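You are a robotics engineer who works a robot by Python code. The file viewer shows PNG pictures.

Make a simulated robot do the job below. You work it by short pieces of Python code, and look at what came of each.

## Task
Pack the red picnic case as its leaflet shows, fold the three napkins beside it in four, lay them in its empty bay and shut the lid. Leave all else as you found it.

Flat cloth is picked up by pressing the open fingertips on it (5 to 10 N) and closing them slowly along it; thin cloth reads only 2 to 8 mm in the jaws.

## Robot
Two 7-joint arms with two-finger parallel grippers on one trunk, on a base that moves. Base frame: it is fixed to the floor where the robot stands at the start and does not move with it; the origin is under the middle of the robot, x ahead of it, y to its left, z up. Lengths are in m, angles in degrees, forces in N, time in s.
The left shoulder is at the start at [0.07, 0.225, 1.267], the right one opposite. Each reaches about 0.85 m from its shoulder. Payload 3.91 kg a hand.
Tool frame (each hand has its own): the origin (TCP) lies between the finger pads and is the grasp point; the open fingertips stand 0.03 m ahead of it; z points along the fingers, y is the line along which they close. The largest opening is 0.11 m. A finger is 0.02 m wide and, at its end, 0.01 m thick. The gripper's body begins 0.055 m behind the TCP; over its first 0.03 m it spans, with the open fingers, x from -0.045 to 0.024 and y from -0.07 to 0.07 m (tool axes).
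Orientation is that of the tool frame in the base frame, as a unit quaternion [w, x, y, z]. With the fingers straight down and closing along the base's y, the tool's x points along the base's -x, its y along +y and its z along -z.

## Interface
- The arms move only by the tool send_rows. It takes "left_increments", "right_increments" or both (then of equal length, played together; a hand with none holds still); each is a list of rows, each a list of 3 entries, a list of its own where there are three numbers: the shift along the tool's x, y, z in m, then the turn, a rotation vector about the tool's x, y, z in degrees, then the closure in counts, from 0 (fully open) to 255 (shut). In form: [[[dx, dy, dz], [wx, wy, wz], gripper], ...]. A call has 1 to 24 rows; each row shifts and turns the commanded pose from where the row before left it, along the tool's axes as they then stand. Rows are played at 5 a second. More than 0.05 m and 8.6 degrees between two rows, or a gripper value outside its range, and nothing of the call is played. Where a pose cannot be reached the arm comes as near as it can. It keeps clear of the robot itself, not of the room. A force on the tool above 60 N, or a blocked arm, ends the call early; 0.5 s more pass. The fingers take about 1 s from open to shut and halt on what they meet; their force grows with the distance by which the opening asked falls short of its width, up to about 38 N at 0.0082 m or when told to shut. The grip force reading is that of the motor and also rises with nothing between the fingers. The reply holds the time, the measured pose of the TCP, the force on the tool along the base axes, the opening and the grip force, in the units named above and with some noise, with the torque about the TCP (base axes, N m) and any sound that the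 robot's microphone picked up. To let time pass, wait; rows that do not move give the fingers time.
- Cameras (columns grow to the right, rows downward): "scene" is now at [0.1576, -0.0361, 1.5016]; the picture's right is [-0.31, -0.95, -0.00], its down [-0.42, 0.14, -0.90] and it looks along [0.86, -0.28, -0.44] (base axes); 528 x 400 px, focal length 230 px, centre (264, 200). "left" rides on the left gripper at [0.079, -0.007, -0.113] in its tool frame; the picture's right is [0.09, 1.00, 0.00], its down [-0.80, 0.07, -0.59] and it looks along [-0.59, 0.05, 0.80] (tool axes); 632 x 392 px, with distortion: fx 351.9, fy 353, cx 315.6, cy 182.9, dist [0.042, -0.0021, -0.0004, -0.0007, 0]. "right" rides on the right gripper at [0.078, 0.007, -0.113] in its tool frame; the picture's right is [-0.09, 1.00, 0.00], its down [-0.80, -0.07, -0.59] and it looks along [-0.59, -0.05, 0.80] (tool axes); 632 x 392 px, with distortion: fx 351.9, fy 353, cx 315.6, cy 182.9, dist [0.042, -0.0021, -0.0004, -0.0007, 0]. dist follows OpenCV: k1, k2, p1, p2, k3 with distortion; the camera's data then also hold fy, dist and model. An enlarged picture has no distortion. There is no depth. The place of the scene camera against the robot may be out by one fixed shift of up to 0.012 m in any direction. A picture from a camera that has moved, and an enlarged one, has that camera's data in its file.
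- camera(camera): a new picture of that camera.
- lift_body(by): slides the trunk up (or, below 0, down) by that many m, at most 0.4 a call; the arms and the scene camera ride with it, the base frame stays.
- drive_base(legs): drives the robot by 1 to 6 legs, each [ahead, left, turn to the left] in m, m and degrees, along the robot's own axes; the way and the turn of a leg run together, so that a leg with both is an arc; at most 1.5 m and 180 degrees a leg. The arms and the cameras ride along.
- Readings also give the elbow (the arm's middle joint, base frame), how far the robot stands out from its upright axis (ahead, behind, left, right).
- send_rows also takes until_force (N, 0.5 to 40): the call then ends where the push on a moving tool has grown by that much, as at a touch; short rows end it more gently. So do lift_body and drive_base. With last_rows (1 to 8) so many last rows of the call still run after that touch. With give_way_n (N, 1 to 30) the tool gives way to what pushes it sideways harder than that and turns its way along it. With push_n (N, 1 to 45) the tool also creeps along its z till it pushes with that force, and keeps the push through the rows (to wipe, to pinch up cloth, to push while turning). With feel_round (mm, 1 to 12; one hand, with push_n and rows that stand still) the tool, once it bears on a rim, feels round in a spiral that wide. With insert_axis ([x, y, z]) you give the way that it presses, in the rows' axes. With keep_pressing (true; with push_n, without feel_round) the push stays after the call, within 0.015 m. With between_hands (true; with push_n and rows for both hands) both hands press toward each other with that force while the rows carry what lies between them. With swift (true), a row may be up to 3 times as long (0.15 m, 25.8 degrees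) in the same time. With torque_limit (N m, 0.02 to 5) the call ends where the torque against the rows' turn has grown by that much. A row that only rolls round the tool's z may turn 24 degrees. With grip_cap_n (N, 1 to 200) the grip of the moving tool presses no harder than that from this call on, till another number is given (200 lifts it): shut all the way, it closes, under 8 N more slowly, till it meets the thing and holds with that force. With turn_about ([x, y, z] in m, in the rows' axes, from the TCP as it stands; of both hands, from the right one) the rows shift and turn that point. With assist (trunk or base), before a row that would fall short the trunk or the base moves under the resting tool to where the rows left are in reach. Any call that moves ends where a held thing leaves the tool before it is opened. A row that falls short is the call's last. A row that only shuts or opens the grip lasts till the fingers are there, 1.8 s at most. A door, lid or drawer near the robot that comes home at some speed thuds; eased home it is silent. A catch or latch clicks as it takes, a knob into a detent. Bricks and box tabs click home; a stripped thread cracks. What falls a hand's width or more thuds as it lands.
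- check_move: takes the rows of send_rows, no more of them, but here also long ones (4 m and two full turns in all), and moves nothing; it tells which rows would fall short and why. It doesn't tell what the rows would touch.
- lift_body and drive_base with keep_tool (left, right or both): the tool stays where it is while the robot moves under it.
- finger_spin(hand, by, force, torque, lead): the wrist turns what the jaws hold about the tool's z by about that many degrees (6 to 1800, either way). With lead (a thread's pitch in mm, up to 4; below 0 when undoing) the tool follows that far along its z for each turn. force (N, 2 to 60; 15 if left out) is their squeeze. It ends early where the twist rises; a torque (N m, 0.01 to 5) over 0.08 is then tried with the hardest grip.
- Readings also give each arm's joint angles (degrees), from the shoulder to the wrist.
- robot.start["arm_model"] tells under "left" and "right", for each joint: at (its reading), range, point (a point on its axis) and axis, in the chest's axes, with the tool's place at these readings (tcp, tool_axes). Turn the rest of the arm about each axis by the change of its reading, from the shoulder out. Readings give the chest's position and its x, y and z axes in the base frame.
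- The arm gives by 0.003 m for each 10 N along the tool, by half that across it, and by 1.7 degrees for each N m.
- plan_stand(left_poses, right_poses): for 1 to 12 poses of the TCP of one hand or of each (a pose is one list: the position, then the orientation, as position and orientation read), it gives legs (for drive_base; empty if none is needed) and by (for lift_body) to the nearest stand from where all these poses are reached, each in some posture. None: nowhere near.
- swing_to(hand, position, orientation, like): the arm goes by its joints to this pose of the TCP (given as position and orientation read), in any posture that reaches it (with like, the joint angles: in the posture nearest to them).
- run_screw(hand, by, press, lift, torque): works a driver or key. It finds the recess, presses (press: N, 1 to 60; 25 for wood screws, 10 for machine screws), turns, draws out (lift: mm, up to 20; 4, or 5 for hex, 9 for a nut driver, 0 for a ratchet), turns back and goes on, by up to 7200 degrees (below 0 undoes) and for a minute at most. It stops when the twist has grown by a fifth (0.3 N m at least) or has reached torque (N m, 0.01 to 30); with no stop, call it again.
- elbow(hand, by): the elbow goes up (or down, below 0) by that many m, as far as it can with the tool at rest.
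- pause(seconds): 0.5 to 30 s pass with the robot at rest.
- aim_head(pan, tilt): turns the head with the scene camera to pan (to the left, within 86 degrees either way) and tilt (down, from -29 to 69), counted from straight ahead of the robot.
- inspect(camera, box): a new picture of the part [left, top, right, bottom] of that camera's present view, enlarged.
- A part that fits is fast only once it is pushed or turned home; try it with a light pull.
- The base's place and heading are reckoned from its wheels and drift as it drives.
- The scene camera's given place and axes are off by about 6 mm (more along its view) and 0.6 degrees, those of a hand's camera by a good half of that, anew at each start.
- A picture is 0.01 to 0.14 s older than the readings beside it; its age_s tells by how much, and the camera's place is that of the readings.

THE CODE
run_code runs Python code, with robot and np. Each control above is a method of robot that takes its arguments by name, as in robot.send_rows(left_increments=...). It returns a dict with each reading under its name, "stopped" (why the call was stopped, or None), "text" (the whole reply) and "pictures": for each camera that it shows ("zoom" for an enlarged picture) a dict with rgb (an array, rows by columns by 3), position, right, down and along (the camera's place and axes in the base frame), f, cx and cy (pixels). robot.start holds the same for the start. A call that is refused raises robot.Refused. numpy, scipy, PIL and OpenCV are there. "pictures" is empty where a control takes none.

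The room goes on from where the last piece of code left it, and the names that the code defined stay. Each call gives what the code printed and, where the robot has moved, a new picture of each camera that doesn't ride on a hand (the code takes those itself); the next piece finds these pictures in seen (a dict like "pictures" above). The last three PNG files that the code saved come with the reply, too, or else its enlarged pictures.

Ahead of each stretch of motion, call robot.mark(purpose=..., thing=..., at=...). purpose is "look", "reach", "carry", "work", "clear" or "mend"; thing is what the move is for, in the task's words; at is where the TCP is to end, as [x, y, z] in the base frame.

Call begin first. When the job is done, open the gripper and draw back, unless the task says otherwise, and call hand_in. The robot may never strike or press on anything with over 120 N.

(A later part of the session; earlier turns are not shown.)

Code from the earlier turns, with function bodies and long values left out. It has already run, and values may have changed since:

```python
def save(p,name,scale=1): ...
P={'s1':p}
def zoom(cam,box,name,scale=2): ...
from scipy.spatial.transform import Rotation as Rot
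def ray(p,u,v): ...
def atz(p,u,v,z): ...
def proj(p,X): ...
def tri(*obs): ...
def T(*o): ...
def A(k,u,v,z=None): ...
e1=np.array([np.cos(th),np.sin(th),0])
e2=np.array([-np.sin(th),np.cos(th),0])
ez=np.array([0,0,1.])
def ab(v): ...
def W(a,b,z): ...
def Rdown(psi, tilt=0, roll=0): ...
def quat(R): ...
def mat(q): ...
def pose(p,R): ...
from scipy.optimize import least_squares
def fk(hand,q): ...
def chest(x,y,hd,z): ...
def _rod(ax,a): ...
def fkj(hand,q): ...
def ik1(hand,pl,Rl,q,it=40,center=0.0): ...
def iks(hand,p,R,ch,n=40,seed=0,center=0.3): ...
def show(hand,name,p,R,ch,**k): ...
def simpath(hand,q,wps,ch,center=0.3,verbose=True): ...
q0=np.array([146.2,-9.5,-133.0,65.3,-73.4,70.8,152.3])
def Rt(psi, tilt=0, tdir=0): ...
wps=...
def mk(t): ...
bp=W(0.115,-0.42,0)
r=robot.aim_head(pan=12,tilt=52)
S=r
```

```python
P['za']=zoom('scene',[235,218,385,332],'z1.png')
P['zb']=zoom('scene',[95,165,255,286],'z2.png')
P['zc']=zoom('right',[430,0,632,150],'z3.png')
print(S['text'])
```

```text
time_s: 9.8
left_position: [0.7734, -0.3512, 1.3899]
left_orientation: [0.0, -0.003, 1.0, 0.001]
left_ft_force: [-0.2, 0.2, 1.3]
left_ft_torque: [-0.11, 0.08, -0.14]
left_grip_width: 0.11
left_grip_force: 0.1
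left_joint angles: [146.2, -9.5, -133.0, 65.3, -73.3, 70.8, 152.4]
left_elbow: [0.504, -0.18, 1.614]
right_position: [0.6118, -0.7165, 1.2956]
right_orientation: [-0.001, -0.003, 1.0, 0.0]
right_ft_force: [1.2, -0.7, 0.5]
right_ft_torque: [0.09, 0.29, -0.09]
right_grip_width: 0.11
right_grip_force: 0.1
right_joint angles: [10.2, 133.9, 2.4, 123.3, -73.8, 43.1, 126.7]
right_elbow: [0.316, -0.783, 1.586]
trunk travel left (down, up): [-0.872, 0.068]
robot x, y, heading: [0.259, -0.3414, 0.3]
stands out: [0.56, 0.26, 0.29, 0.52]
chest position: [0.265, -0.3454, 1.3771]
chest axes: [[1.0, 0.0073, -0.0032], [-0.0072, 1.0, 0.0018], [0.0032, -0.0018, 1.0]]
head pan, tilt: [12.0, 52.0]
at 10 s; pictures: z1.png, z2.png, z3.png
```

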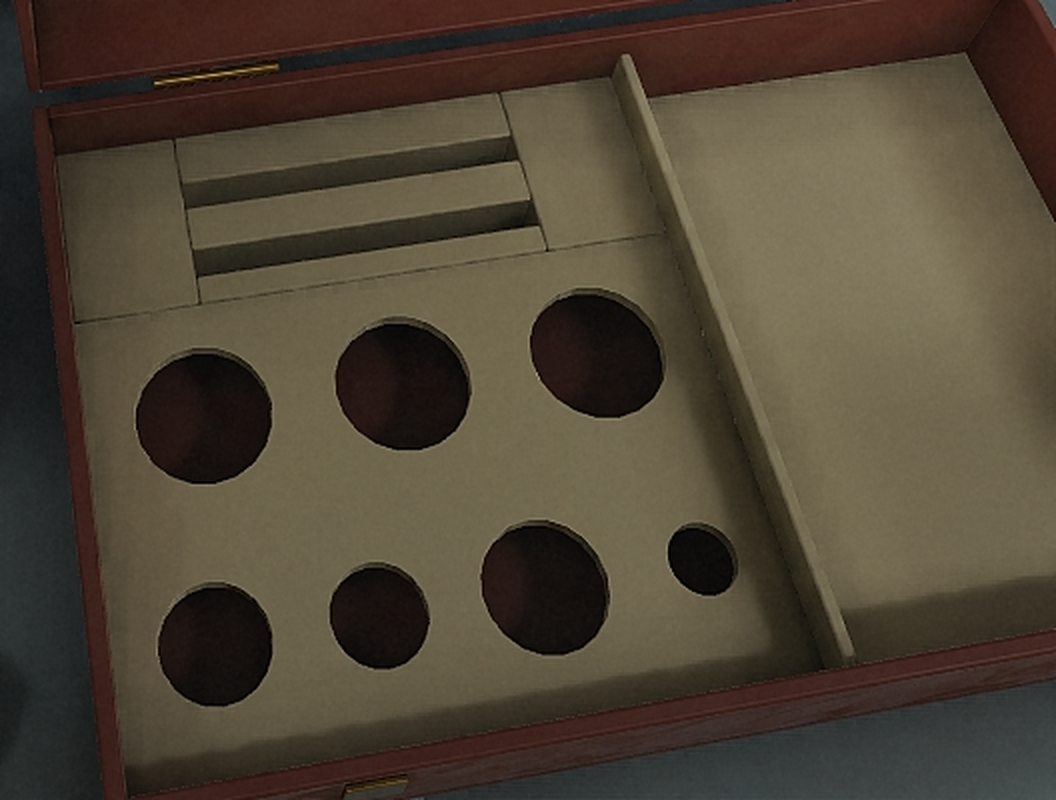

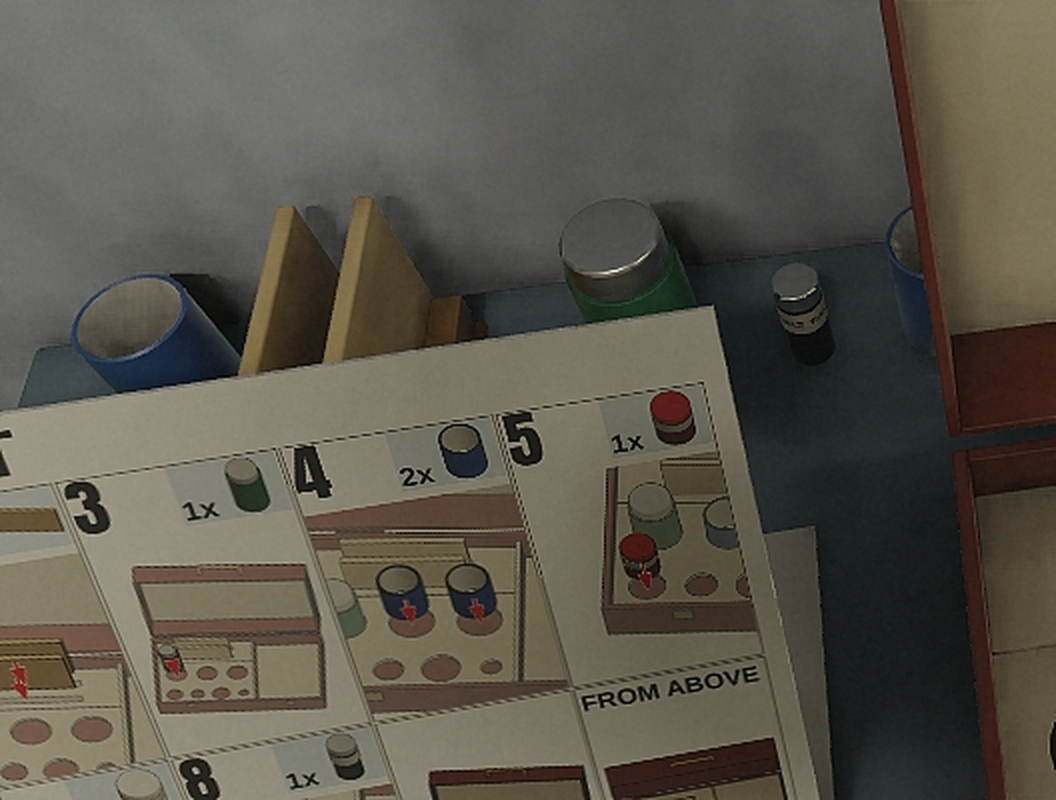

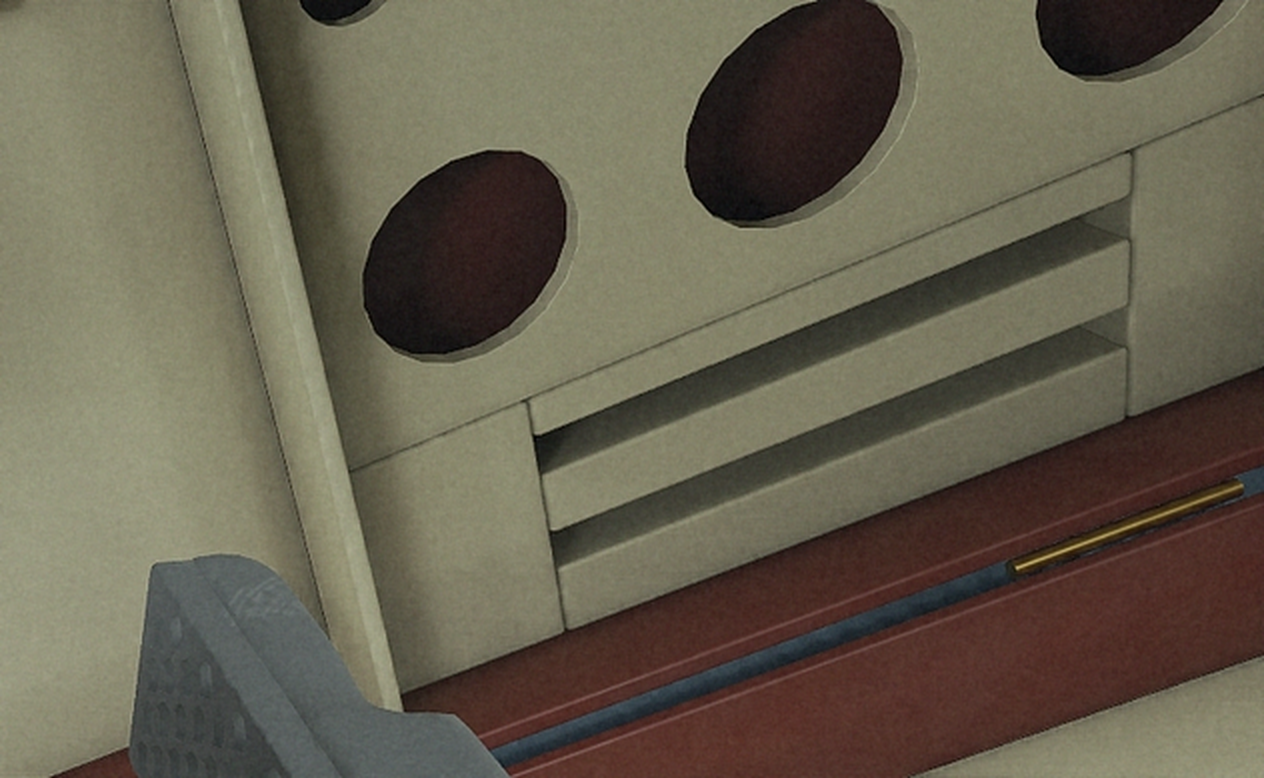

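```python
CAM={'s0':('scene',0),'s1':('scene',0),'s2':('scene',0),'l0':('left',0),'r0':('right',0),'z1':('scene',0),'z2':('right',0),'z3':('left',0),'z4':('scene',0),'z5':('scene',0),'z7':('left',0),'z8':('left',0),'z9':('scene',0),
's3':('scene',1),'l3':('left',1),'r3':('right',1),'za':('scene',1),'zb':('scene',1),'zc':('right',1)}
OBS={}
def ob(k,**d):
    for n,uv in d.items(): OBS.setdefault(n,{})[k]=(uv[0]/2,uv[1]/2)
ob('z1',A1=(295,439),A2=(458,406),A3=(615,374),B2=(511,568),B3=(643,540),B4=(767,512),cFLb=(324,774),cFLt=(389,700),lfBR=(62,596),pFR=(542,305),pFL=(258,360),div=(565,151),s1FR=(527,288),s1FL=(250,342),s1BR=(510,269),s1BL=(236,322),s2FR=(487,243),s2FL=(215,292),s2BR=(473,225),s2BL=(203,275),pBR=(451,195),pBL=(182,244),bayBR=(812,163),hL1=(183,183),hL2=(286,166),hR1=(699,93),hR2=(795,76))
ob('z2',A1=(813,620),B1=(751,423),B2=(570,495),B3=(396,564),B4=(237,629),cFLb=(812,171),cFLt=(856,270))
ob('z3',A1=(531,240),A2=(358,293),A3=(194,345),B2=(279,64),B3=(137,113),lfBR=(783,44),pFR=(284,435),pFL=(581,348),div=(272,622),s1FR=(302,457),s1FL=(594,372),s1BR=(323,480),s2FR=(349,516),lfTR=(811,684),bayBR=(37,648),hR1=(133,694),hR2=(38,717))
ob('za',A1=(204,416),A2=(403,383),A3=(597.5,352.5),B1=(215.5,644),B2=(379.5,615),B3=(545.5,587),B4=(703,558.5),pFR=(548,251),pFL=(200,304),pBR=(499,93),pBL=(174,140),div=(626,55),s1FR=(540,226),s1FL=(196,277),s1BR=(532,200),s1BL=(192,251),s2FR=(520,160),s2FL=(186,210),s2BR=(512,136),s2BL=(182,184),bayBR=(966,53),hL1=(155,83),hL2=(279,67))
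ob('zc',A3=(470,256),pFR=(527,401),pFL=(1133,151),pBR=(566,630),pBL=(1128,416),s1FR=(533,436),s1BR=(541,474),s2FR=(551,532),s2BR=(557,569),s1FL=(1131,196),s1BL=(1130,240),s2FL=(1129,305),s2BL=(1128,349),hL1=(1243,486),hL2=(1010,570))
ob('zb',lfTR=(713,306),flask=(612,236),shaker=(794,281),bd1=(365,198),bd2=(287,208),cupL=(130,319),lidBL=(950,434))
ob('z7',lfTR=(103,514),flask=(765,553),shaker=(484,485),lidBL=(52,240))
ob('z8',bd1=(294,703),bd2=(443,672),tabBL=(990,328))
ob('z9',lfTR=(293,215),lidBL=(640,413),hL1=(765,312),hL2=(873,209))
ob('l3',flask=(1119,88),div=(503,65),hR1=(411,114),hR2=(346,132),bayBR=(312,111),lidTLi=(1053,198),lidTLo=(1031,309),hdl1=(678,342),hdl2=(470,389))
ob('s3',lidTLo=(452,278),lidTLi=(453,304),lidTRo=(795,242),lidTRi=(827,264),hdl1=(596,274),hdl2=(684,263),lfTL=(44,476),lfBR=(444,601),cFLb=(505,679),cFRt=(859,604),tabBR=(941,341),orFR=(1046,610),orFL=(858,635),orBR=(919,442))
ob('r3',cFRt=(600,57),orFR=(249,180),orFL=(563,30),orBR=(440,425),tabFR=(38,287))
ob('s2',lidTLo=(119,327),lidTRo=(352,219),lidTRi=(383,217))
ob('s1',lfTL=(346,308),lfTR=(666,256),lidTRo=(983,94),lidTRi=(1021,102),hdl1=(822,113),hdl2=(893,106))
ob('z5',tabBR=(302,125),orBR=(472,313),orFL=(758,696),bayBR=(153,582))
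CAL={c:np.zeros(6) for c in ('scene','left','right')}; DR={0:np.zeros(3),1:np.zeros(3)}; REF=1
SIG={'scene':(0.008,0.6),'left':(0.0035,0.35),'right':(0.0035,0.35)}
def cor(k,cal=None,dr=None):
    p=P[k]; c,s=CAM[k]; x=(cal or CAL)[c]; d=(dr or DR).get(s,np.zeros(3))
    Rc=np.array([p['right'],p['down'],p['along']],float).T
    U,_,Vt=np.linalg.svd(Rc); Rc=U@Vt
    pos=np.array(p['position'])+Rc@x[:3]; Rc=Rc@Rot.from_rotvec(x[3:]).as_matrix()
    if np.any(d!=0):
        Rz=_rod(ez,d[2]); c0=W(0.1,-0.6,0); pos=Rz@(pos-c0)+c0+np.array([d[0],d[1],0]); Rc=Rz@Rc
    q=dict(p); q.update(position=pos,right=Rc[:,0],down=Rc[:,1],along=Rc[:,2]); return q
X3={}
def BA(verbose=True):
    names=[n for n in OBS if len(OBS[n])>=2]; cams=list(CAL); sts=[s for s in DR if s!=REF]
    x0=np.concatenate([CAL[c] for c in cams]+[DR[s] for s in sts]+[tri(*[(cor(k),*uv) for k,uv in OBS[n].items()])[0] for n in names])
    off=6*len(cams)+3*len(sts); byk={}
    for i,n in enumerate(names):
        for k,uv in OBS[n].items(): byk.setdefault(k,[]).append((i,uv))
    def un(x): return {c:x[6*i:6*i+6] for i,c in enumerate(cams)},{**{s:x[6*len(cams)+3*i:6*len(cams)+3*i+3] for i,s in enumerate(sts)},REF:np.zeros(3)},x[off:].reshape(-1,3)
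    def f(x,lab=False):
        cal,dr,X=un(x); r=[];L=[]
        for k,l in byk.items():
            q=cor(k,cal,dr); e=(proj(q,X[[i for i,_ in l]])-np.array([uv for _,uv in l]))
            sg=np.hypot(0.6,0.001*q['f']); r.append((e/sg).ravel()); L+=[(k,names[i],np.round(ee*2,1)) for (i,_),ee in zip(l,e) if np.abs(ee/sg).max()>2]
        for c in cams: r.append(cal[c][:3]/SIG[c][0]); r.append(cal[c][3:]/np.radians(SIG[c][1]))
        for s in sts: r.append(dr[s]/np.array([0.01,0.01,0.02]))
        return L if lab else np.concatenate(r)
    s=least_squares(f,x0,loss='soft_l1',x_scale=0.01); cal,dr,X=un(s.x)
    CAL.update(cal); DR.update(dr); X3.update({n:X[i] for i,n in enumerate(names)})
    if verbose:
        print('rms',np.sqrt(np.mean(s.fun**2)),'outliers',f(s.x,True))
        for c in cams: print(c,CAL[c][:3],np.degrees(CAL[c][3:]))
        print(DR)
BA()
for n in X3: print(n,ab(X3[n]))
```

```text
rms 0.6523918378633434 outliers [('s3', 'cFRt', array([ 0.1, 10.4])), ('s1', 'hdl2', array([2.6, 0.4])), ('s1', 'lidTRo', array([-3., -2.])), ('s2', 'lidTRo', array([ 3.9, -0.9]))]
scene [0.004  0.0039 0.003 ] [0.3246 0.1541 0.34  ]
left [0.0003 0.0024 0.002 ] [0.0438 0.3369 0.0768]
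right [ 0.001  -0.0026 -0.0036] [0.213  0.2753 0.0465]
{0: array([ 0.0004, -0.0014,  0.0022]), 1: array([0., 0., 0.])}
A1 [ 0.4954 -0.4948  0.8561]
A2 [ 0.4941 -0.5846  0.8567]
A3 [ 0.4932 -0.6751  0.8559]
B2 [ 0.4023 -0.552   0.8559]
B3 [ 0.4011 -0.6218  0.8561]
B4 [ 0.4009 -0.6899  0.856 ]
cFLb [ 0.3423 -0.4345  0.8211]
cFLt [ 0.3421 -0.4342  0.8931]
lfBR [ 0.4584 -0.3612  0.8208]
pFR [ 0.5447 -0.6674  0.8566]
pFL [ 0.5466 -0.502   0.8567]
div [ 0.6298 -0.7313  0.877 ]
s1FR [ 0.5574 -0.6674  0.8564]
s1FL [ 0.5593 -0.5028  0.8574]
s1BR [ 0.5716 -0.6671  0.8561]
s1BL [ 0.5727 -0.5031  0.8578]
s2FR [ 0.5928 -0.6674  0.8566]
s2FL [ 0.594  -0.5031  0.8578]
s2BR [ 0.6063 -0.6677  0.8571]
s2BL [ 0.6081 -0.5033  0.8578]
pBR [ 0.6299 -0.6684  0.858 ]
pBL [ 0.6316 -0.5031  0.8581]
bayBR [ 0.6277 -0.9286  0.8274]
hL1 [ 0.6428 -0.4964  0.8955]
hL2 [ 0.6424 -0.5576  0.8945]
hR1 [ 0.6413 -0.8183  0.8924]
hR2 [ 0.6388 -0.8776  0.8944]
B1 [ 0.4031 -0.4841  0.8554]
lfTR [ 0.6087 -0.3584  1.0841]
flask [ 0.7682 -0.278   0.9437]
shaker [ 0.7678 -0.3621  0.8851]
bd1 [ 0.8238 -0.1453  0.937 ]
bd2 [ 0.824  -0.1053  0.9374]
lidBL [ 0.6479 -0.4376  0.8977]
lidTLi [ 0.7005 -0.4386  1.1892]
lidTLo [ 0.77   -0.4405  1.1781]
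hdl1 [ 0.7282 -0.626   1.1904]
hdl2 [ 0.7269 -0.7466  1.1895]
lidTRo [ 0.7537 -0.9266  1.1846]
lidTRi [ 0.6959 -0.938   1.1887]
lfTL [0.6043 0.0624 1.0838]
cFRt [ 0.3265 -0.9252  0.8861]
tabBR [ 0.8302 -1.5082  0.8174]
orFR [ 0.2926 -1.249   0.8227]
orFL [ 0.3083 -0.9507  0.8203]
orBR [ 0.5923 -1.267   0.8228]
at 10 s; pictures: none, as the robot has not moved
```

```python
def upd(r):
    global S
    S=r; return r
def cur(h): return np.array(S[h+'_position']),mat(S[h+'_orientation'])
GR={'left':0,'right':0}
def cnt(w): return int(np.clip(round(255*(1-w/0.11)),0,255))
def dense(p0,R0,wps,blend=0.06):
    ps=[p0]+[np.array(w[0],float) for w in wps]; Rs=[R0]+[w[1] for w in wps]; n=len(ps)-1
    L=[max(np.linalg.norm(ps[i+1]-ps[i]),Rot.from_matrix(Rs[i].T@Rs[i+1]).magnitude()*0.33,1e-5) for i in range(n)]
    def at(i,s): return ps[i]+s*(ps[i+1]-ps[i]), Rs[i]@Rot.from_rotvec(Rot.from_matrix(Rs[i].T@Rs[i+1]).as_rotvec()*s).as_matrix()
    def mix(A_,B_,s): return A_[0]+s*(B_[0]-A_[0]), A_[1]@Rot.from_rotvec(Rot.from_matrix(A_[1].T@B_[1]).as_rotvec()*s).as_matrix()
    bl=[0]+[min(wps[i][2] if len(wps[i])>2 else blend,L[i]/2,L[i+1]/2) for i in range(n-1)]+[0]
    out=[(p0,R0)]
    for i in range(n):
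        s0,s1=bl[i]/L[i],1-bl[i+1]/L[i]
        for s in np.linspace(s0,s1,max(2,int(L[i]/0.003)))[1:]: out.append(at(i,s))
        if i<n-1 and bl[i+1]>0:
            A_=at(i,s1);B_=(ps[i+1],Rs[i+1]);C_=at(i+1,bl[i+1]/L[i+1])
            for s in np.linspace(0,1,25)[1:]: out.append(mix(mix(A_,B_,s),mix(B_,C_,s),s))
    return out
def plan(h,wps,v=0.042,blend=0.06,n=None,start=None,ease=True):
    p0,R0=start if start is not None else cur(h); D=dense(p0,R0,wps,blend)
    ds=np.array([max(np.linalg.norm(D[i+1][0]-D[i][0]),Rot.from_matrix(D[i][1].T@D[i+1][1]).magnitude()*0.345) for i in range(len(D)-1)])+1e-9
    s=np.r_[0,np.cumsum(ds)]; Lt=s[-1]
    def prof(N):
        w=np.ones(N)
        if ease and N>=4: w[0]=0.5; w[-1]=0.4; w[-2]=0.8
        return w/w.sum()
    if n is None:
        n=1
        while prof(n).max()*Lt>v: n+=1
    out=[]
    for t in np.cumsum(prof(n))*Lt:
        i=min(np.searchsorted(s,t-1e-12),len(s)-1); i=max(i,1); f=np.clip((t-s[i-1])/(s[i]-s[i-1]),0,1)
        out.append((D[i-1][0]+f*(D[i][0]-D[i-1][0]),D[i-1][1]@Rot.from_rotvec(Rot.from_matrix(D[i-1][1].T@D[i][1]).as_rotvec()*f).as_matrix()))
    return (p0,R0),out
def torows(h,st,poses,g=None,gfrom=0.0,gto=1.0):
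    p,R=st; rows=[]; n=len(poses); g0=GR[h]
    for i,(p1,R1) in enumerate(poses):
        gi=g0 if g is None else int(round(g0+(g-g0)*np.clip(((i+1)/n-gfrom)/max(gto-gfrom,1e-6),0,1)))
        rows.append([[float(x) for x in R.T@(p1-p)],[float(x) for x in np.degrees(Rot.from_matrix(R.T@R1).as_rotvec())],gi]); p,R=p1,R1
    return rows
def status(h):
    p,R=cur(h); print(h,'t',S['time_s'],'pos',ab(p),'F',S[h+'_ft_force'],'w',S[h+'_grip_width'],'gf',S[h+'_grip_force'],'q',S[h+'_joint angles'],'E',np.round(ab(np.array(S[h+'_elbow'])),3),'stop',S['stopped'])
    extra=[l for l in S['text'].split('\n') if not any(l.startswith(x) for x in ('time_s','left_','right_','trunk travel','robot x','stands out','chest ','head pan'))]
    if extra: print('   ',extra)
def chk(h,wps,**k):
    st,ps=plan(h,wps,**k)
    if len(ps)>24: ps=[ps[i] for i in np.round(np.linspace(0,len(ps)-1,24)).astype(int)]
    r=robot.check_move(**{h+'_increments':torows(h,st,ps)}); print('check:',len(ps),r['text']); return r
def go(h,wps,g=None,v=0.042,blend=0.06,gfrom=0.0,gto=1.0,n=None,tail=0,quiet=False,ease=True,**kw):
    st,ps=plan(h,wps,v,blend,n,ease=ease); rows=torows(h,st,ps,g,gfrom,gto)
    rows+=[[[0,0,0],[0,0,0],rows[-1][2]]]*tail
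    k=int(np.ceil(len(rows)/24)); m=int(np.ceil(len(rows)/k))
    for i in range(0,len(rows),m):
        r=upd(robot.send_rows(**{h+'_increments':rows[i:i+m]},**kw)); GR[h]=rows[i:i+m][-1][2]
        if r['stopped']: break
    p,R=cur(h)
    if not quiet: status(h); print('    err mm',np.round(ab(p-np.array(wps[-1][0]))*1000,1),'deg',round(np.degrees(Rot.from_matrix(R.T@wps[-1][1]).magnitude()),2))
    return r
def grip(h,g,n=1,**kw):
    r=upd(robot.send_rows(**{h+'_increments':[[[0,0,0],[0,0,0],g]]*n},**kw)); GR[h]=g; status(h); return r
def mark(purpose,thing,p): robot.mark(purpose=purpose,thing=thing,at=[float(x) for x in p])
def snap(k,cam,name=None,box=None,scale=2):
    P[k]=robot.camera(camera=cam)['pictures'][cam] if box is None else robot.inspect(camera=cam,box=[int(x) for x in box])['pictures']['zoom']
    CAM[k]=(cam,REF)
    if name: save(P[k],name,scale)
    return P[k]
chk('left',[(W(0.66,-0.36,1.27),Rt(0,5)),(W(0.72,-0.2,1.19),Rt(0,5))])
chk('left',[(W(0.66,-0.36,1.27),Rt(0,5)),(W(0.72,-0.2,1.19),Rt(0,5)),(W(0.755,-0.145,1.06),Rt(0)),(W(0.755,-0.145,0.93),Rt(0))])
```

```text
check: 13 every row is in reach
check: 20 every row is in reach
at 10 s; pictures: scene
```

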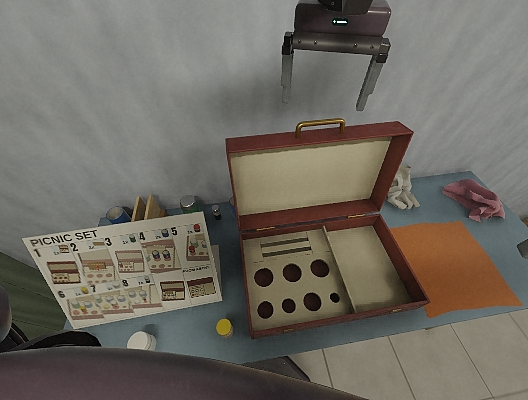

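```python
mark('reach','first board',W(0.755,-0.145,0.93))
go('left',[(W(0.66,-0.36,1.27),Rt(0,5)),(W(0.72,-0.2,1.19),Rt(0,5))],g=cnt(0.07))
snap('l4','left','l.png')
snap('l4a','left','z1.png',[30,0,350,198])
snap('l4b','left','z2.png',[300,0,620,198])
```

```text
left t 13.5 pos [ 0.7191 -0.1992  1.1904] F [0.4, 0.0, 0.9] w 0.07 gf 0.0 q [140.5, 61.6, -143.6, 96.0, -77.2, 17.0, 137.9] E [ 0.458 -0.031  1.486] stop None
    ["left joints allow a turn about the tool's z of: [310.0, -30.0]"]
    err mm [-0.9  0.8  0.4] deg 0.18
at 14 s; pictures: scene, l.png, z1.png, z2.png
```

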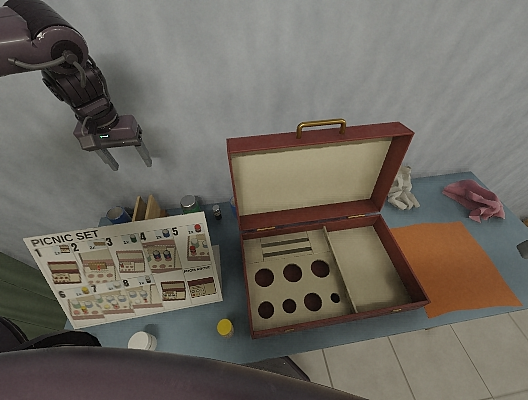

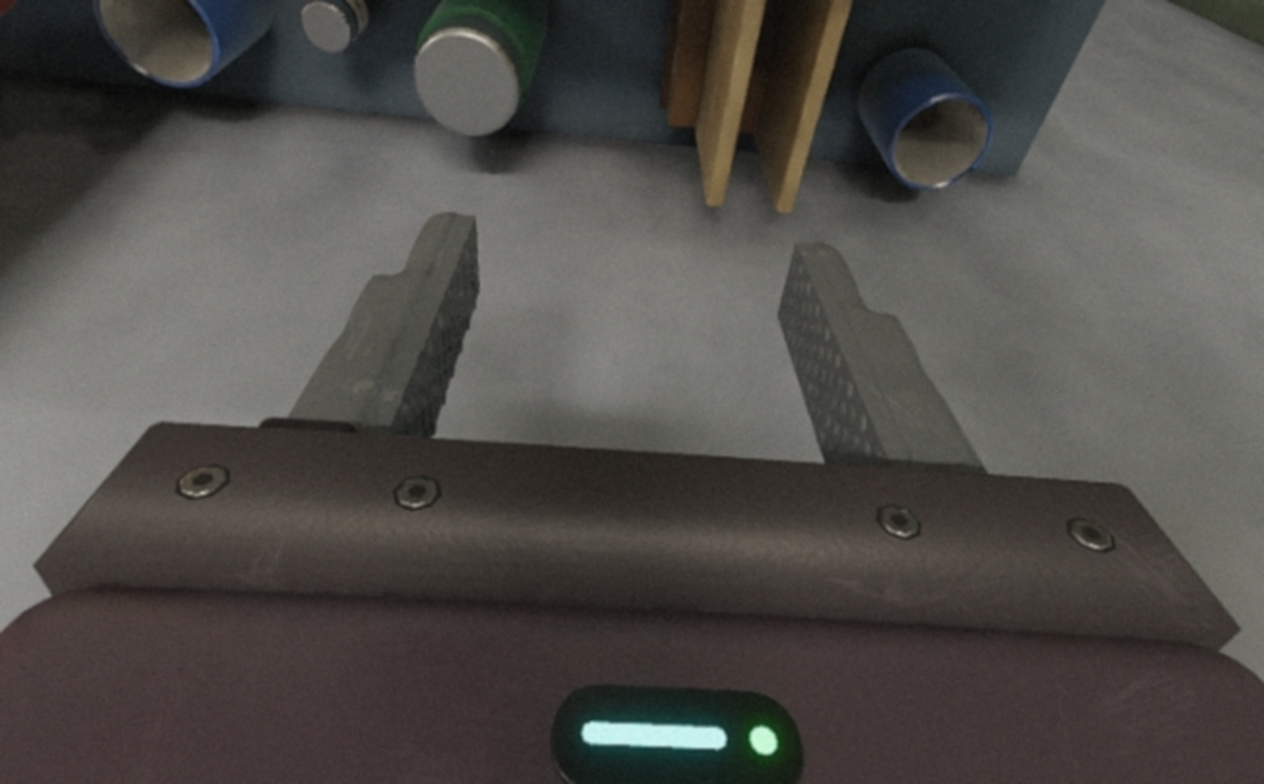

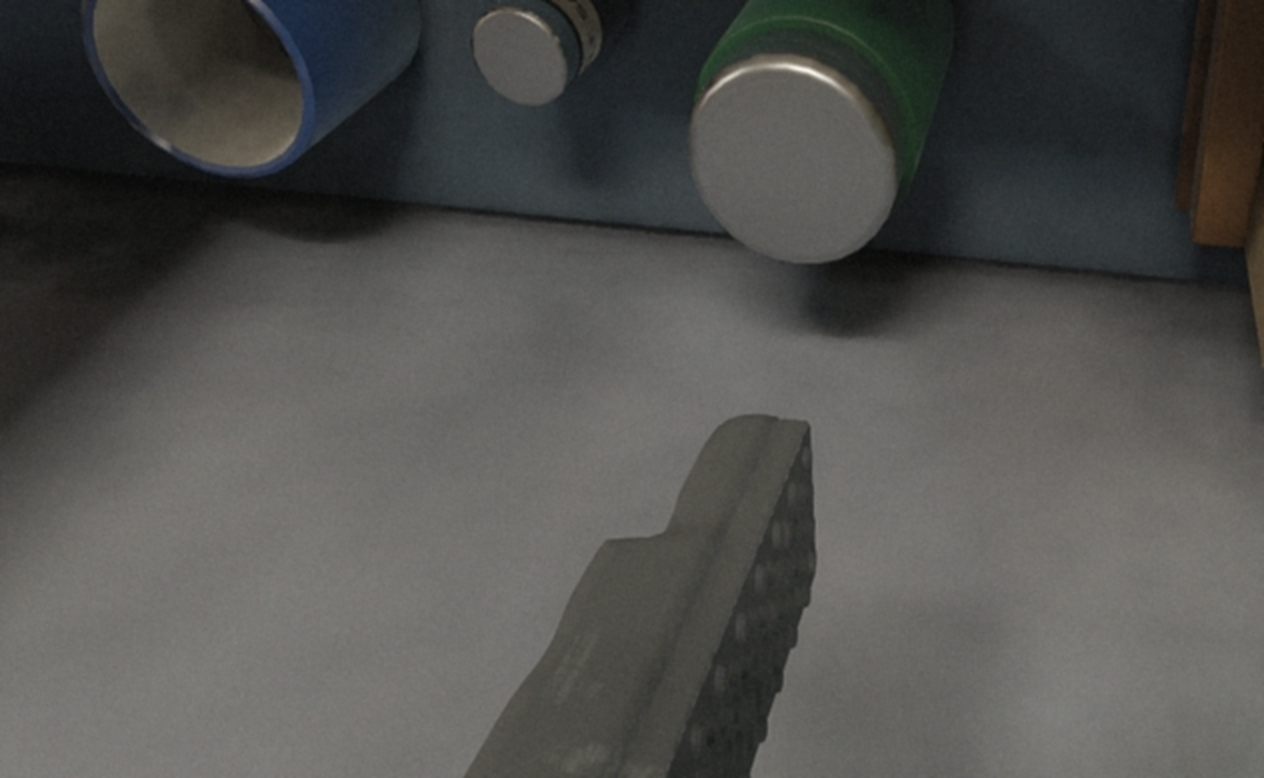

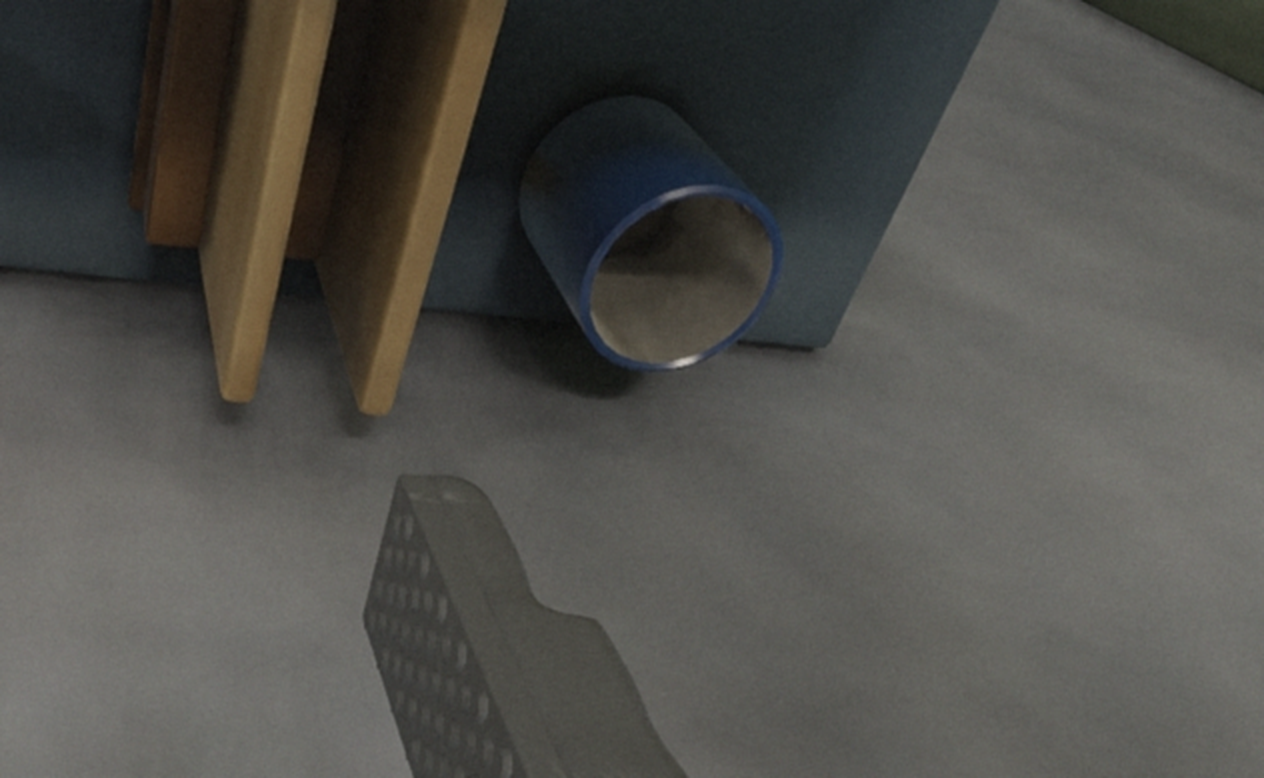

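```python
ob('l4a',flask=(796,161),shaker=(520,57))
ob('l4b',bd1=(235,402),bd2=(374,415),cupL=(681,278),tabBL=(829,348))
OBS['cFRt'].pop('s3'); OBS['lidTRo'].pop('s2')
BA()
for n in ['flask','shaker','bd1','bd2','cupL','tabBL','lfTR','lidBL','lidTLo','s2BL','s2BR']: print(n,ab(X3[n]))
def Z(k,u,v,z): return ab(atz(cor(k),u/2,v/2,z))
def circ(k,uvs,z):
    Q=np.array([Z(k,u,v,z)[:2] for u,v in uvs]); M=np.c_[2*Q,np.ones(len(Q))]; s=np.linalg.lstsq(M,(Q**2).sum(1),rcond=None)[0]; r=np.sqrt(s[2]+s[0]**2+s[1]**2)
    return s[:2],round(r,4),np.round(np.linalg.norm(Q-s[:2],axis=1)-r,4)
zc=X3['cupL'][2]
print('cupL',circ('l4b',[(580,305),(650,371),(783,252),(710,185),(612,230),(745,332)],zc))
print('cupR',circ('l4a',[(83,25),(110,102),(170,158),(240,177),(303,150),(316,100),(272,8)],zc))
print('flask',circ('l4a',[(690,140),(810,264),(901,180),(780,56),(725,230),(870,95)],X3['flask'][2]))
print('shaker',circ('l4a',[(472,42),(535,105),(568,68),(508,8)],X3['shaker'][2]))
zb=X3['bd1'][2]
print('bd1',Z('l4b',222,398,zb),Z('l4b',252,400,zb),Z('l4b',299,0,zb),Z('l4b',337,0,zb))
print('bd2',Z('l4b',360,411,zb),Z('l4b',389,413,zb),Z('l4b',467,0,zb),Z('l4b',505,0,zb))
print('back edge',Z('l4a',0,163,.821),Z('l4a',700,232,.821),Z('l4b',500,316,.821))
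```

```text
rms 0.44711063322031785 outliers [('s1', 'hdl2', array([2.8, 0.4]))]
scene [0.0035 0.0046 0.0036] [0.2994 0.0115 0.192 ]
left [0.0007 0.0018 0.0023] [ 0.0152  0.5811 -0.0977]
right [ 0.0013 -0.0027 -0.0022] [ 0.2028  0.3571 -0.1006]
{0: array([-0.0018, -0.0012,  0.002 ]), 1: array([0., 0., 0.])}
flask [ 0.7676 -0.2742  0.9419]
shaker [ 0.7676 -0.3593  0.8839]
bd1 [ 0.8272 -0.1406  0.9314]
bd2 [ 0.8275 -0.0999  0.9315]
cupL [ 0.793  -0.0099  0.8968]
tabBL [0.8467 0.0947 0.8144]
lfTR [ 0.6088 -0.3561  1.0821]
lidBL [ 0.6487 -0.4354  0.8948]
lidTLo [ 0.7705 -0.4376  1.1765]
s2BL [ 0.609  -0.5014  0.8547]
s2BR [ 0.6078 -0.6662  0.854 ]
cupL (array([ 0.7943, -0.0096]), np.float64(0.0289), array([ 0.    , -0.0001,  0.    , -0.0001,  0.    ,  0.    ]))
cupR (array([ 0.7748, -0.4412]), np.float64(0.0293), array([-0.0007,  0.0003,  0.0008, -0.0005, -0.0004,  0.    ,  0.0005]))
flask (array([ 0.7683, -0.274 ]), np.float64(0.026), array([-0.0001, -0.0005,  0.    , -0.0004,  0.0005,  0.0004]))
shaker (array([ 0.7678, -0.3596]), np.float64(0.0127), array([ 0.0001, -0.0001,  0.0001, -0.0001]))
bd1 [ 0.8265 -0.1446  0.9314] [ 0.8263 -0.1359  0.9314] [ 0.7207 -0.1435  0.9314] [ 0.7198 -0.1345  0.9314]
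bd2 [ 0.8269 -0.1041  0.9314] [ 0.8267 -0.0956  0.9314] [ 0.717  -0.1036  0.9314] [ 0.7161 -0.0946  0.9314]
back edge [ 0.8386 -0.5631  0.821 ] [ 0.8405 -0.332   0.821 ] [ 0.8432 -0.0322  0.821 ]
at 14 s; pictures: none, as the robot has not moved
```

```python
Y0=-0.5
go('left',[(W(0.75,-0.1396,1.08),Rt(Y0)),(W(0.75,-0.1396,0.985),Rt(Y0))],g=cnt(0.03))
snap('l5','left','l.png')
snap('l5a','left','z1.png',[160,0,480,198])
```

```text
left t 15.4 pos [ 0.7501 -0.1388  0.9851] F [0.7, 0.8, 1.2] w 0.0304 gf 0.0 q [93.1, 61.5, -121.8, 70.5, -62.9, 10.6, 122.0] E [ 0.502 -0.051  1.375] stop None
    ["left joints allow a turn about the tool's z of: [300.0, -50.0]"]
    err mm [0.1 0.8 0.1] deg 0.27
at 15 s; pictures: scene, l.png, z1.png
```

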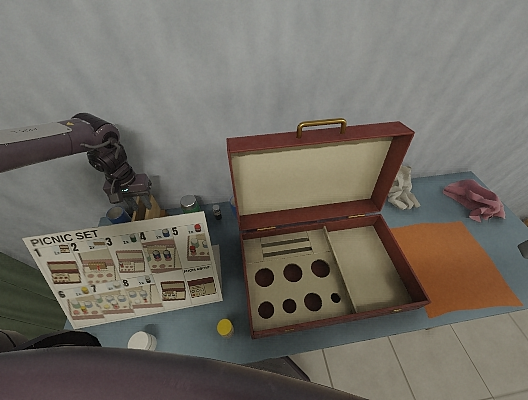

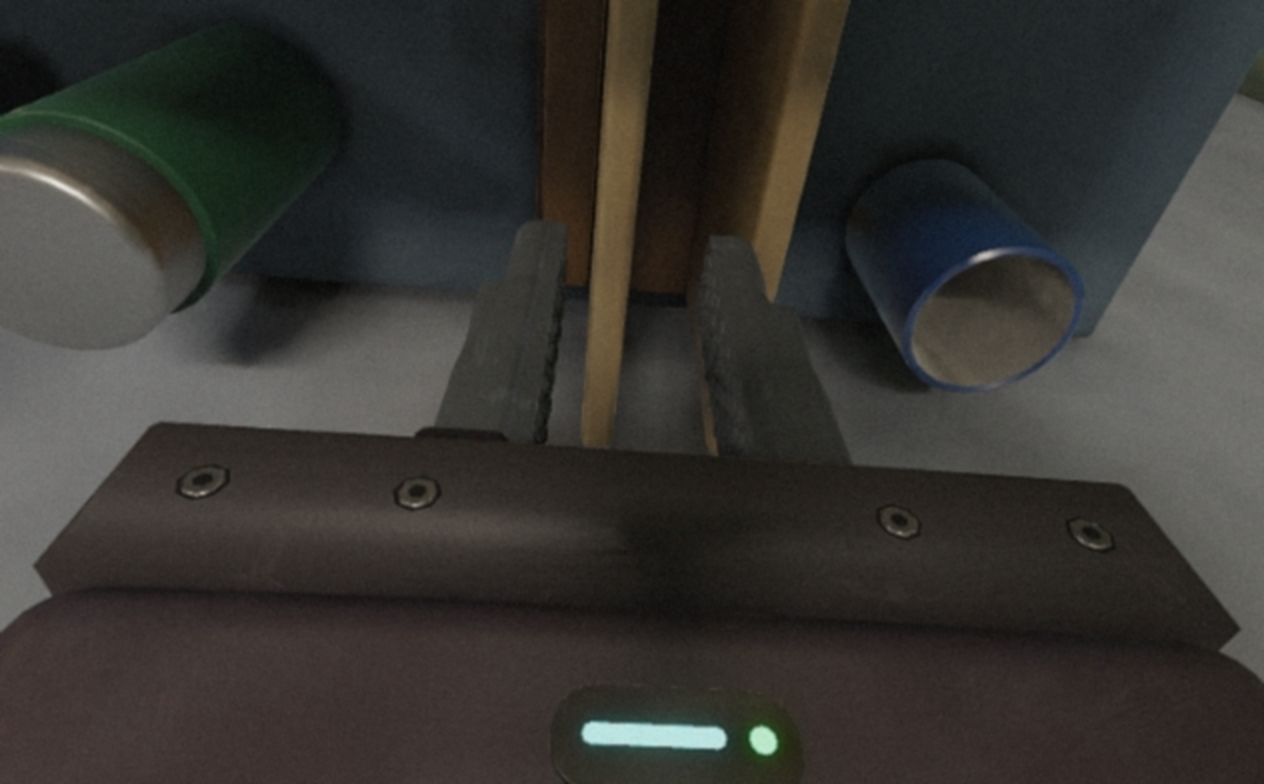

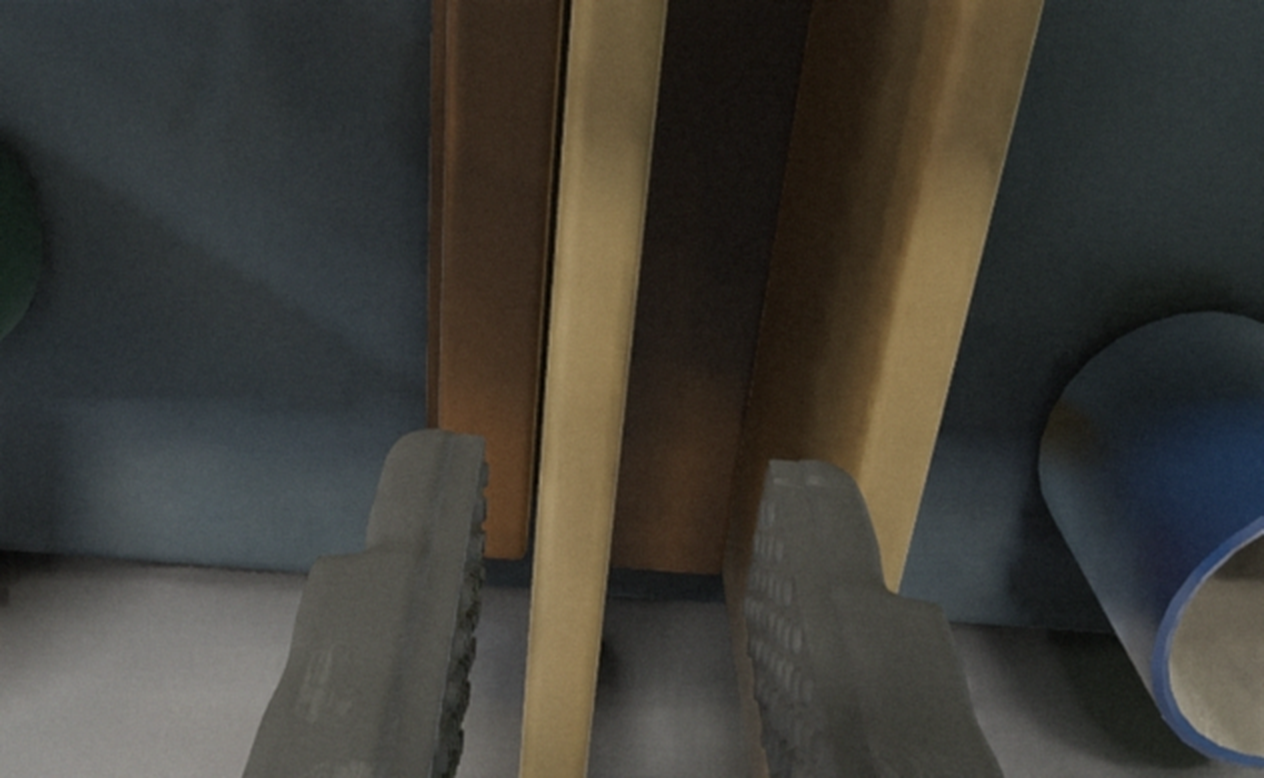

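```python
def toolpt(k,h,x):
    # point given in the tool frame of the picture's own moment
    return TP[k][0]+TP[k][1]@np.array(x)
p,R=cur('left'); c=P['l5']; Rc=np.array([c['right'],c['down'],c['along']]).T
MOUNT={'left':(R.T@(np.array(c['position'])-p),R.T@Rc)}
p,R=np.array(robot.start['right_position']),mat(robot.start['right_orientation']); c=P['r0']; Rc=np.array([c['right'],c['down'],c['along']]).T
MOUNT['right']=(R.T@(np.array(c['position'])-p),R.T@Rc); print(MOUNT)
def toolof(k):
    c=P[k]; t,Rm=MOUNT[CAM[k][0]]; Rc=np.array([c['right'],c['down'],c['along']]).T; R=Rc@Rm.T; return np.array(c['position'])-R@t,R
def tproj(k,x):
    p,R=toolof(k); return proj(cor(k),p+R@np.array(x))[0]*2
print(tproj('l5a',[0.01,-0.0152,0.03]),tproj('l5a',[0.01,0.0152,0.03]),'obs (484,436) (770,460)')
print(tproj('l4a',[0.01,-0.035,0.03]),tproj('l4b',[0.01,0.035,0.03]),'obs (809,421) (401,475)',tproj('l4b',[-0.01,0.035,0.03]),'(363,618)')
print(Z('l5a',570,0,zb),Z('l5a',667,0,zb),Z('l5a',520,777,zb),Z('l5a',588,777,zb))
print(Z('l5a',953,0,zb),Z('l5a',1043,0,zb))
ob('l5',cupL=(995,319))
print('cupL',circ('l5',[(904,335),(965,390),(1086,300),(1015,247),(935,279),(1050,358)],zc))
```

```text
{'left': (array([ 0.0789, -0.0069, -0.1132]), array([[ 0.0871, -0.8015, -0.5917],
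       [ 0.9962,  0.0701,  0.0517],
       [ 0.0001, -0.594 ,  0.8045]])), 'right': (array([ 0.078 ,  0.0067, -0.1146]), array([[-0.0896, -0.8019, -0.5907],
       [ 0.996 , -0.0723, -0.053 ],
       [-0.0002, -0.5931,  0.8052]]))}
[462.9863 423.5135] [738.5374 446.8278] obs (484,436) (770,460)
[783.1707 407.9772] [372.5857 461.8175] obs (809,421) (401,475) [335.6842 613.7495] (363,618)
[ 0.7011 -0.145   0.9314] [ 0.7002 -0.1346  0.9314] [ 0.8078 -0.1456  0.9314] [ 0.807  -0.1353  0.9314]
[ 0.6977 -0.1041  0.9314] [ 0.6969 -0.0944  0.9314]
cupL (array([ 0.7938, -0.0097]), np.float64(0.0287), array([ 0.    , -0.    ,  0.0004, -0.0005,  0.0003, -0.0002]))
at 15 s; pictures: none, as the robot has not moved
```

```python
TOBS=[('l5a',[0.01,-0.0152,0.03],(484,436)),('l5a',[0.01,0.0152,0.03],(770,460)),('l4a',[0.01,-0.035,0.03],(809,421)),('l4b',[0.01,0.035,0.03],(401,475)),('l4b',[-0.01,0.035,0.03],(363,618)),
('l3',[0.01,-0.055,0.03],(383,206)),('l3',[0.01,0.055,0.03],(883,251)),('r3',[0.01,-0.055,0.03],(386,262)),('r3',[0.01,0.055,0.03],(871,221)),('r3',[-0.01,-0.055,0.03],(409,328))]
def BA(verbose=True):
    names=[n for n in OBS if len(OBS[n])>=2]; cams=list(CAL); sts=[s for s in DR if s!=REF]
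    x0=np.concatenate([CAL[c] for c in cams]+[DR[s] for s in sts]+[tri(*[(cor(k),*uv) for k,uv in OBS[n].items()])[0] for n in names])
    off=6*len(cams)+3*len(sts); byk={}
    for i,n in enumerate(names):
        for k,uv in OBS[n].items(): byk.setdefault(k,[]).append((i,uv))
    TW=[(k,toolof(k)[0]+toolof(k)[1]@np.array(x),np.array(uv)/2) for k,x,uv in TOBS]
    def un(x): return {c:x[6*i:6*i+6] for i,c in enumerate(cams)},{**{s:x[6*len(cams)+3*i:6*len(cams)+3*i+3] for i,s in enumerate(sts)},REF:np.zeros(3)},x[off:].reshape(-1,3)
    def f(x,lab=False):
        cal,dr,X=un(x); r=[];L=[]
        for k,l in byk.items():
            q=cor(k,cal,dr); e=(proj(q,X[[i for i,_ in l]])-np.array([uv for _,uv in l]))
            sg=np.hypot(0.6,0.001*q['f']); r.append((e/sg).ravel()); L+=[(k,names[i],np.round(ee*2,1)) for (i,_),ee in zip(l,e) if np.abs(ee/sg).max()>2]
        for k,Xw,uv in TW:
            q=cor(k,cal,{-1:0}); e=proj(q,Xw)[0]-uv; r.append(e/q['f']*0.156/np.array([0.0004,0.001])); L.append(np.round(e/q['f']*156,1).tolist())
        for c in cams: r.append(cal[c][:3]/SIG[c][0]); r.append(cal[c][3:]/np.radians(SIG[c][1]))
        for s in sts: r.append(dr[s]/np.array([0.01,0.01,0.02]))
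        return L if lab else np.concatenate(r)
    s=least_squares(f,x0,loss='soft_l1',x_scale=0.01); cal,dr,X=un(s.x)
    CAL.update(cal); DR.update(dr); X3.update({n:X[i] for i,n in enumerate(names)})
    if verbose:
        print('rms',np.sqrt(np.mean(s.fun**2)),'outliers',f(s.x,True))
        for c in cams: print(c,CAL[c][:3],np.degrees(CAL[c][3:]))
        print(DR)
MOUNT['right']=(np.array([0.0785,0.0069,-0.1132]),MOUNT['right'][1])
p,R=np.array([0.6118,-0.7165,1.2956]),mat([-0.001,-0.003,1.0,0.0]); print(R.T@(np.array(P['r3']['position'])-p))
BA()
for n in ['flask','shaker','bd1','bd2','cupL','tabBL','lfTR','lidBL','lidTLo','s2BL','s2BR','s2FL','s2FR','cFLb']: print(n,ab(X3[n]))
zb=X3['bd1'][2]
print(Z('l5a',570,0,zb),Z('l5a',667,0,zb),Z('l5a',520,777,zb),Z('l5a',588,777,zb))
```

```text
[ 0.0781  0.0065 -0.1142]
rms 0.5133733652196947 outliers [('s1', 'hdl2', array([3.1, 0.4])), ('s1', 'lidTRo', array([-0.9, -2.7])), [0.8, -0.3], [-0.5, -0.4], [0.3, -0.3], [-0.2, -0.4], [-0.3, 0.4], [-0.3, -0.1], [0.3, -0.7], [-0.3, -0.1], [0.2, 0.2], [-0.1, 1.5]]
scene [0.0054 0.0043 0.004 ] [0.2486 0.0516 0.2807]
left [-0.0025  0.0007  0.002 ] [-0.0074  0.634  -0.0231]
right [ 0.0002 -0.0005 -0.0028] [ 0.4693  0.2301 -0.0372]
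{0: array([-0.0009, -0.0008,  0.001 ]), 1: array([0., 0., 0.])}
flask [ 0.7663 -0.2768  0.9429]
shaker [ 0.7666 -0.3618  0.8842]
bd1 [ 0.8259 -0.1437  0.9325]
bd2 [ 0.8262 -0.1032  0.9327]
cupL [ 0.7919 -0.0127  0.897 ]
tabBL [0.8452 0.0907 0.8168]
lfTR [ 0.6077 -0.3584  1.0826]
lidBL [ 0.6478 -0.4375  0.8949]
lidTLo [ 0.7692 -0.44    1.1764]
s2BL [ 0.6079 -0.5033  0.8552]
s2BR [ 0.6065 -0.668   0.854 ]
s2FL [ 0.5938 -0.503   0.8552]
s2FR [ 0.5931 -0.6678  0.8535]
cFLb [ 0.3419 -0.4349  0.8182]
[ 0.7001 -0.148   0.9325] [ 0.6993 -0.1378  0.9325] [ 0.8058 -0.1487  0.9325] [ 0.805  -0.1385  0.9325]
at 15 s; pictures: none, as the robot has not moved
```

```python
go('left',[(W(0.748,-0.1432,0.97),Rt(Y0)),(W(0.748,-0.1432,0.932),Rt(Y0))],v=0.02,blend=0.01)
grip('left',255)
snap('l6','left','l.png')
```

```text
left t 16.4 pos [ 0.7478 -0.1434  0.9313] F [0.6, 0.9, 1.8] w 0.0304 gf 0.0 q [84.6, 58.0, -120.9, 66.1, -55.6, 10.6, 123.1] E [ 0.511 -0.066  1.35 ] stop None
    ["left joints allow a turn about the tool's z of: [300.0, -60.0]"]
    err mm [-0.2 -0.2 -0.7] deg 0.27
left t 17.4 pos [ 0.7483 -0.143   0.9318] F [1.5, 0.9, 1.4] w 0.0095 gf 37.9 q [84.6, 57.9, -120.9, 65.9, -55.6, 10.8, 123.0] E [ 0.511 -0.066  1.35 ] stop None
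    ["left joints allow a turn about the tool's z of: [300.0, -60.0]"]
at 17 s; pictures: scene, l.png
```

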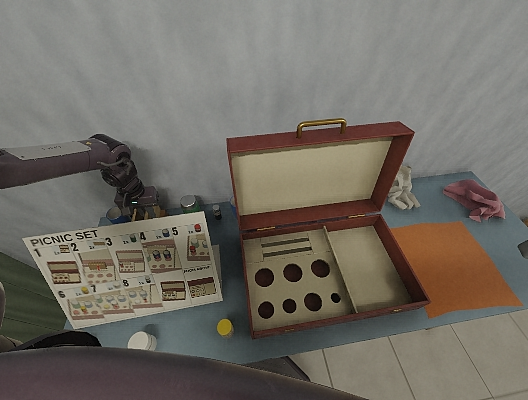

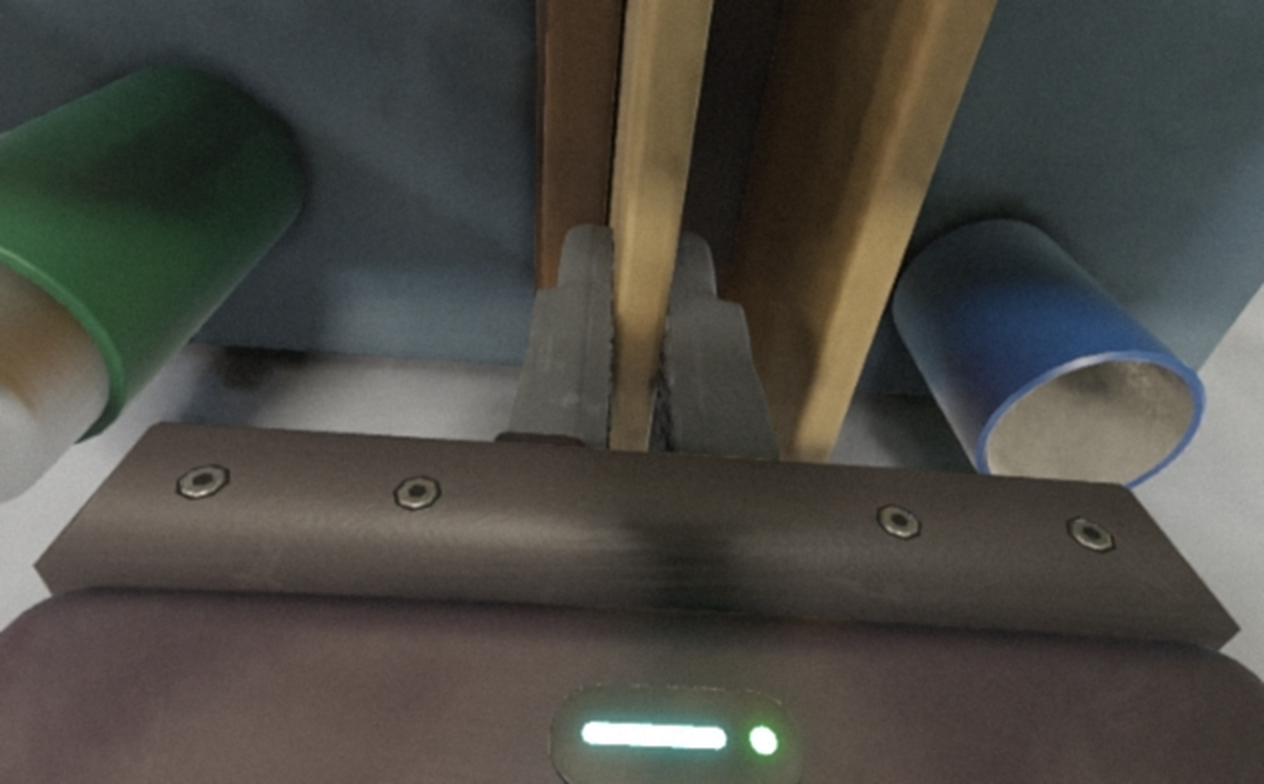

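```python
wp=[(W(0.748,-0.1432,1.12),Rt(Y0)),(W(0.71,-0.18,1.24),Rt(-5,12)),(W(0.58,-0.39,1.24),Rt(-55,12)),(W(0.56,-0.56,1.13),Rt(-90.5)),(W(0.600,-0.5855,1.04),Rt(-90.5),0.03),(W(0.600,-0.5855,0.995),Rt(-90.5))]
chk('left',wp)
CH=lambda:(np.array(S['chest position']),np.array(S['chest axes']).T)
simpath('left',np.array(S['left_joint angles']),[(str(i),w[0],w[1]) for i,w in enumerate(wp)],CH())
```

```text
check: 24 every row is in reach
   0 [ 108.   66. -115.   76.  -84.    9.  120.] E [ 0.49 -0.03  1.41] W [ 0.74 -0.15  1.38] m 0 jump 18
   1 [ 151.   68. -143.  101.  -84.   11.  132.] E [ 0.43 -0.    1.48] W [ 0.64 -0.19  1.5 ] m 0 jump 9
   2 [ 137.   44. -118.  124.  -79.   18.  131.] E [ 0.49 -0.11  1.54] W [ 0.5  -0.39  1.49] m 0 jump 5
   3 [ 113.   13. -115.   95.  -68.   20.  102.] E [ 0.54 -0.28  1.48] W [ 0.53 -0.55  1.39] m 8 jump 6
   4 [  96.    7. -114.   76.  -69.   11.   90.] E [ 0.55 -0.32  1.4 ] W [ 0.59 -0.59  1.3 ] m 15 jump 6
   5 [  88.    7. -112.   71.  -69.    5.   86.] E [ 0.55 -0.32  1.36] W [ 0.59 -0.59  1.26] m 15 jump 4
at 17 s; pictures: scene
```

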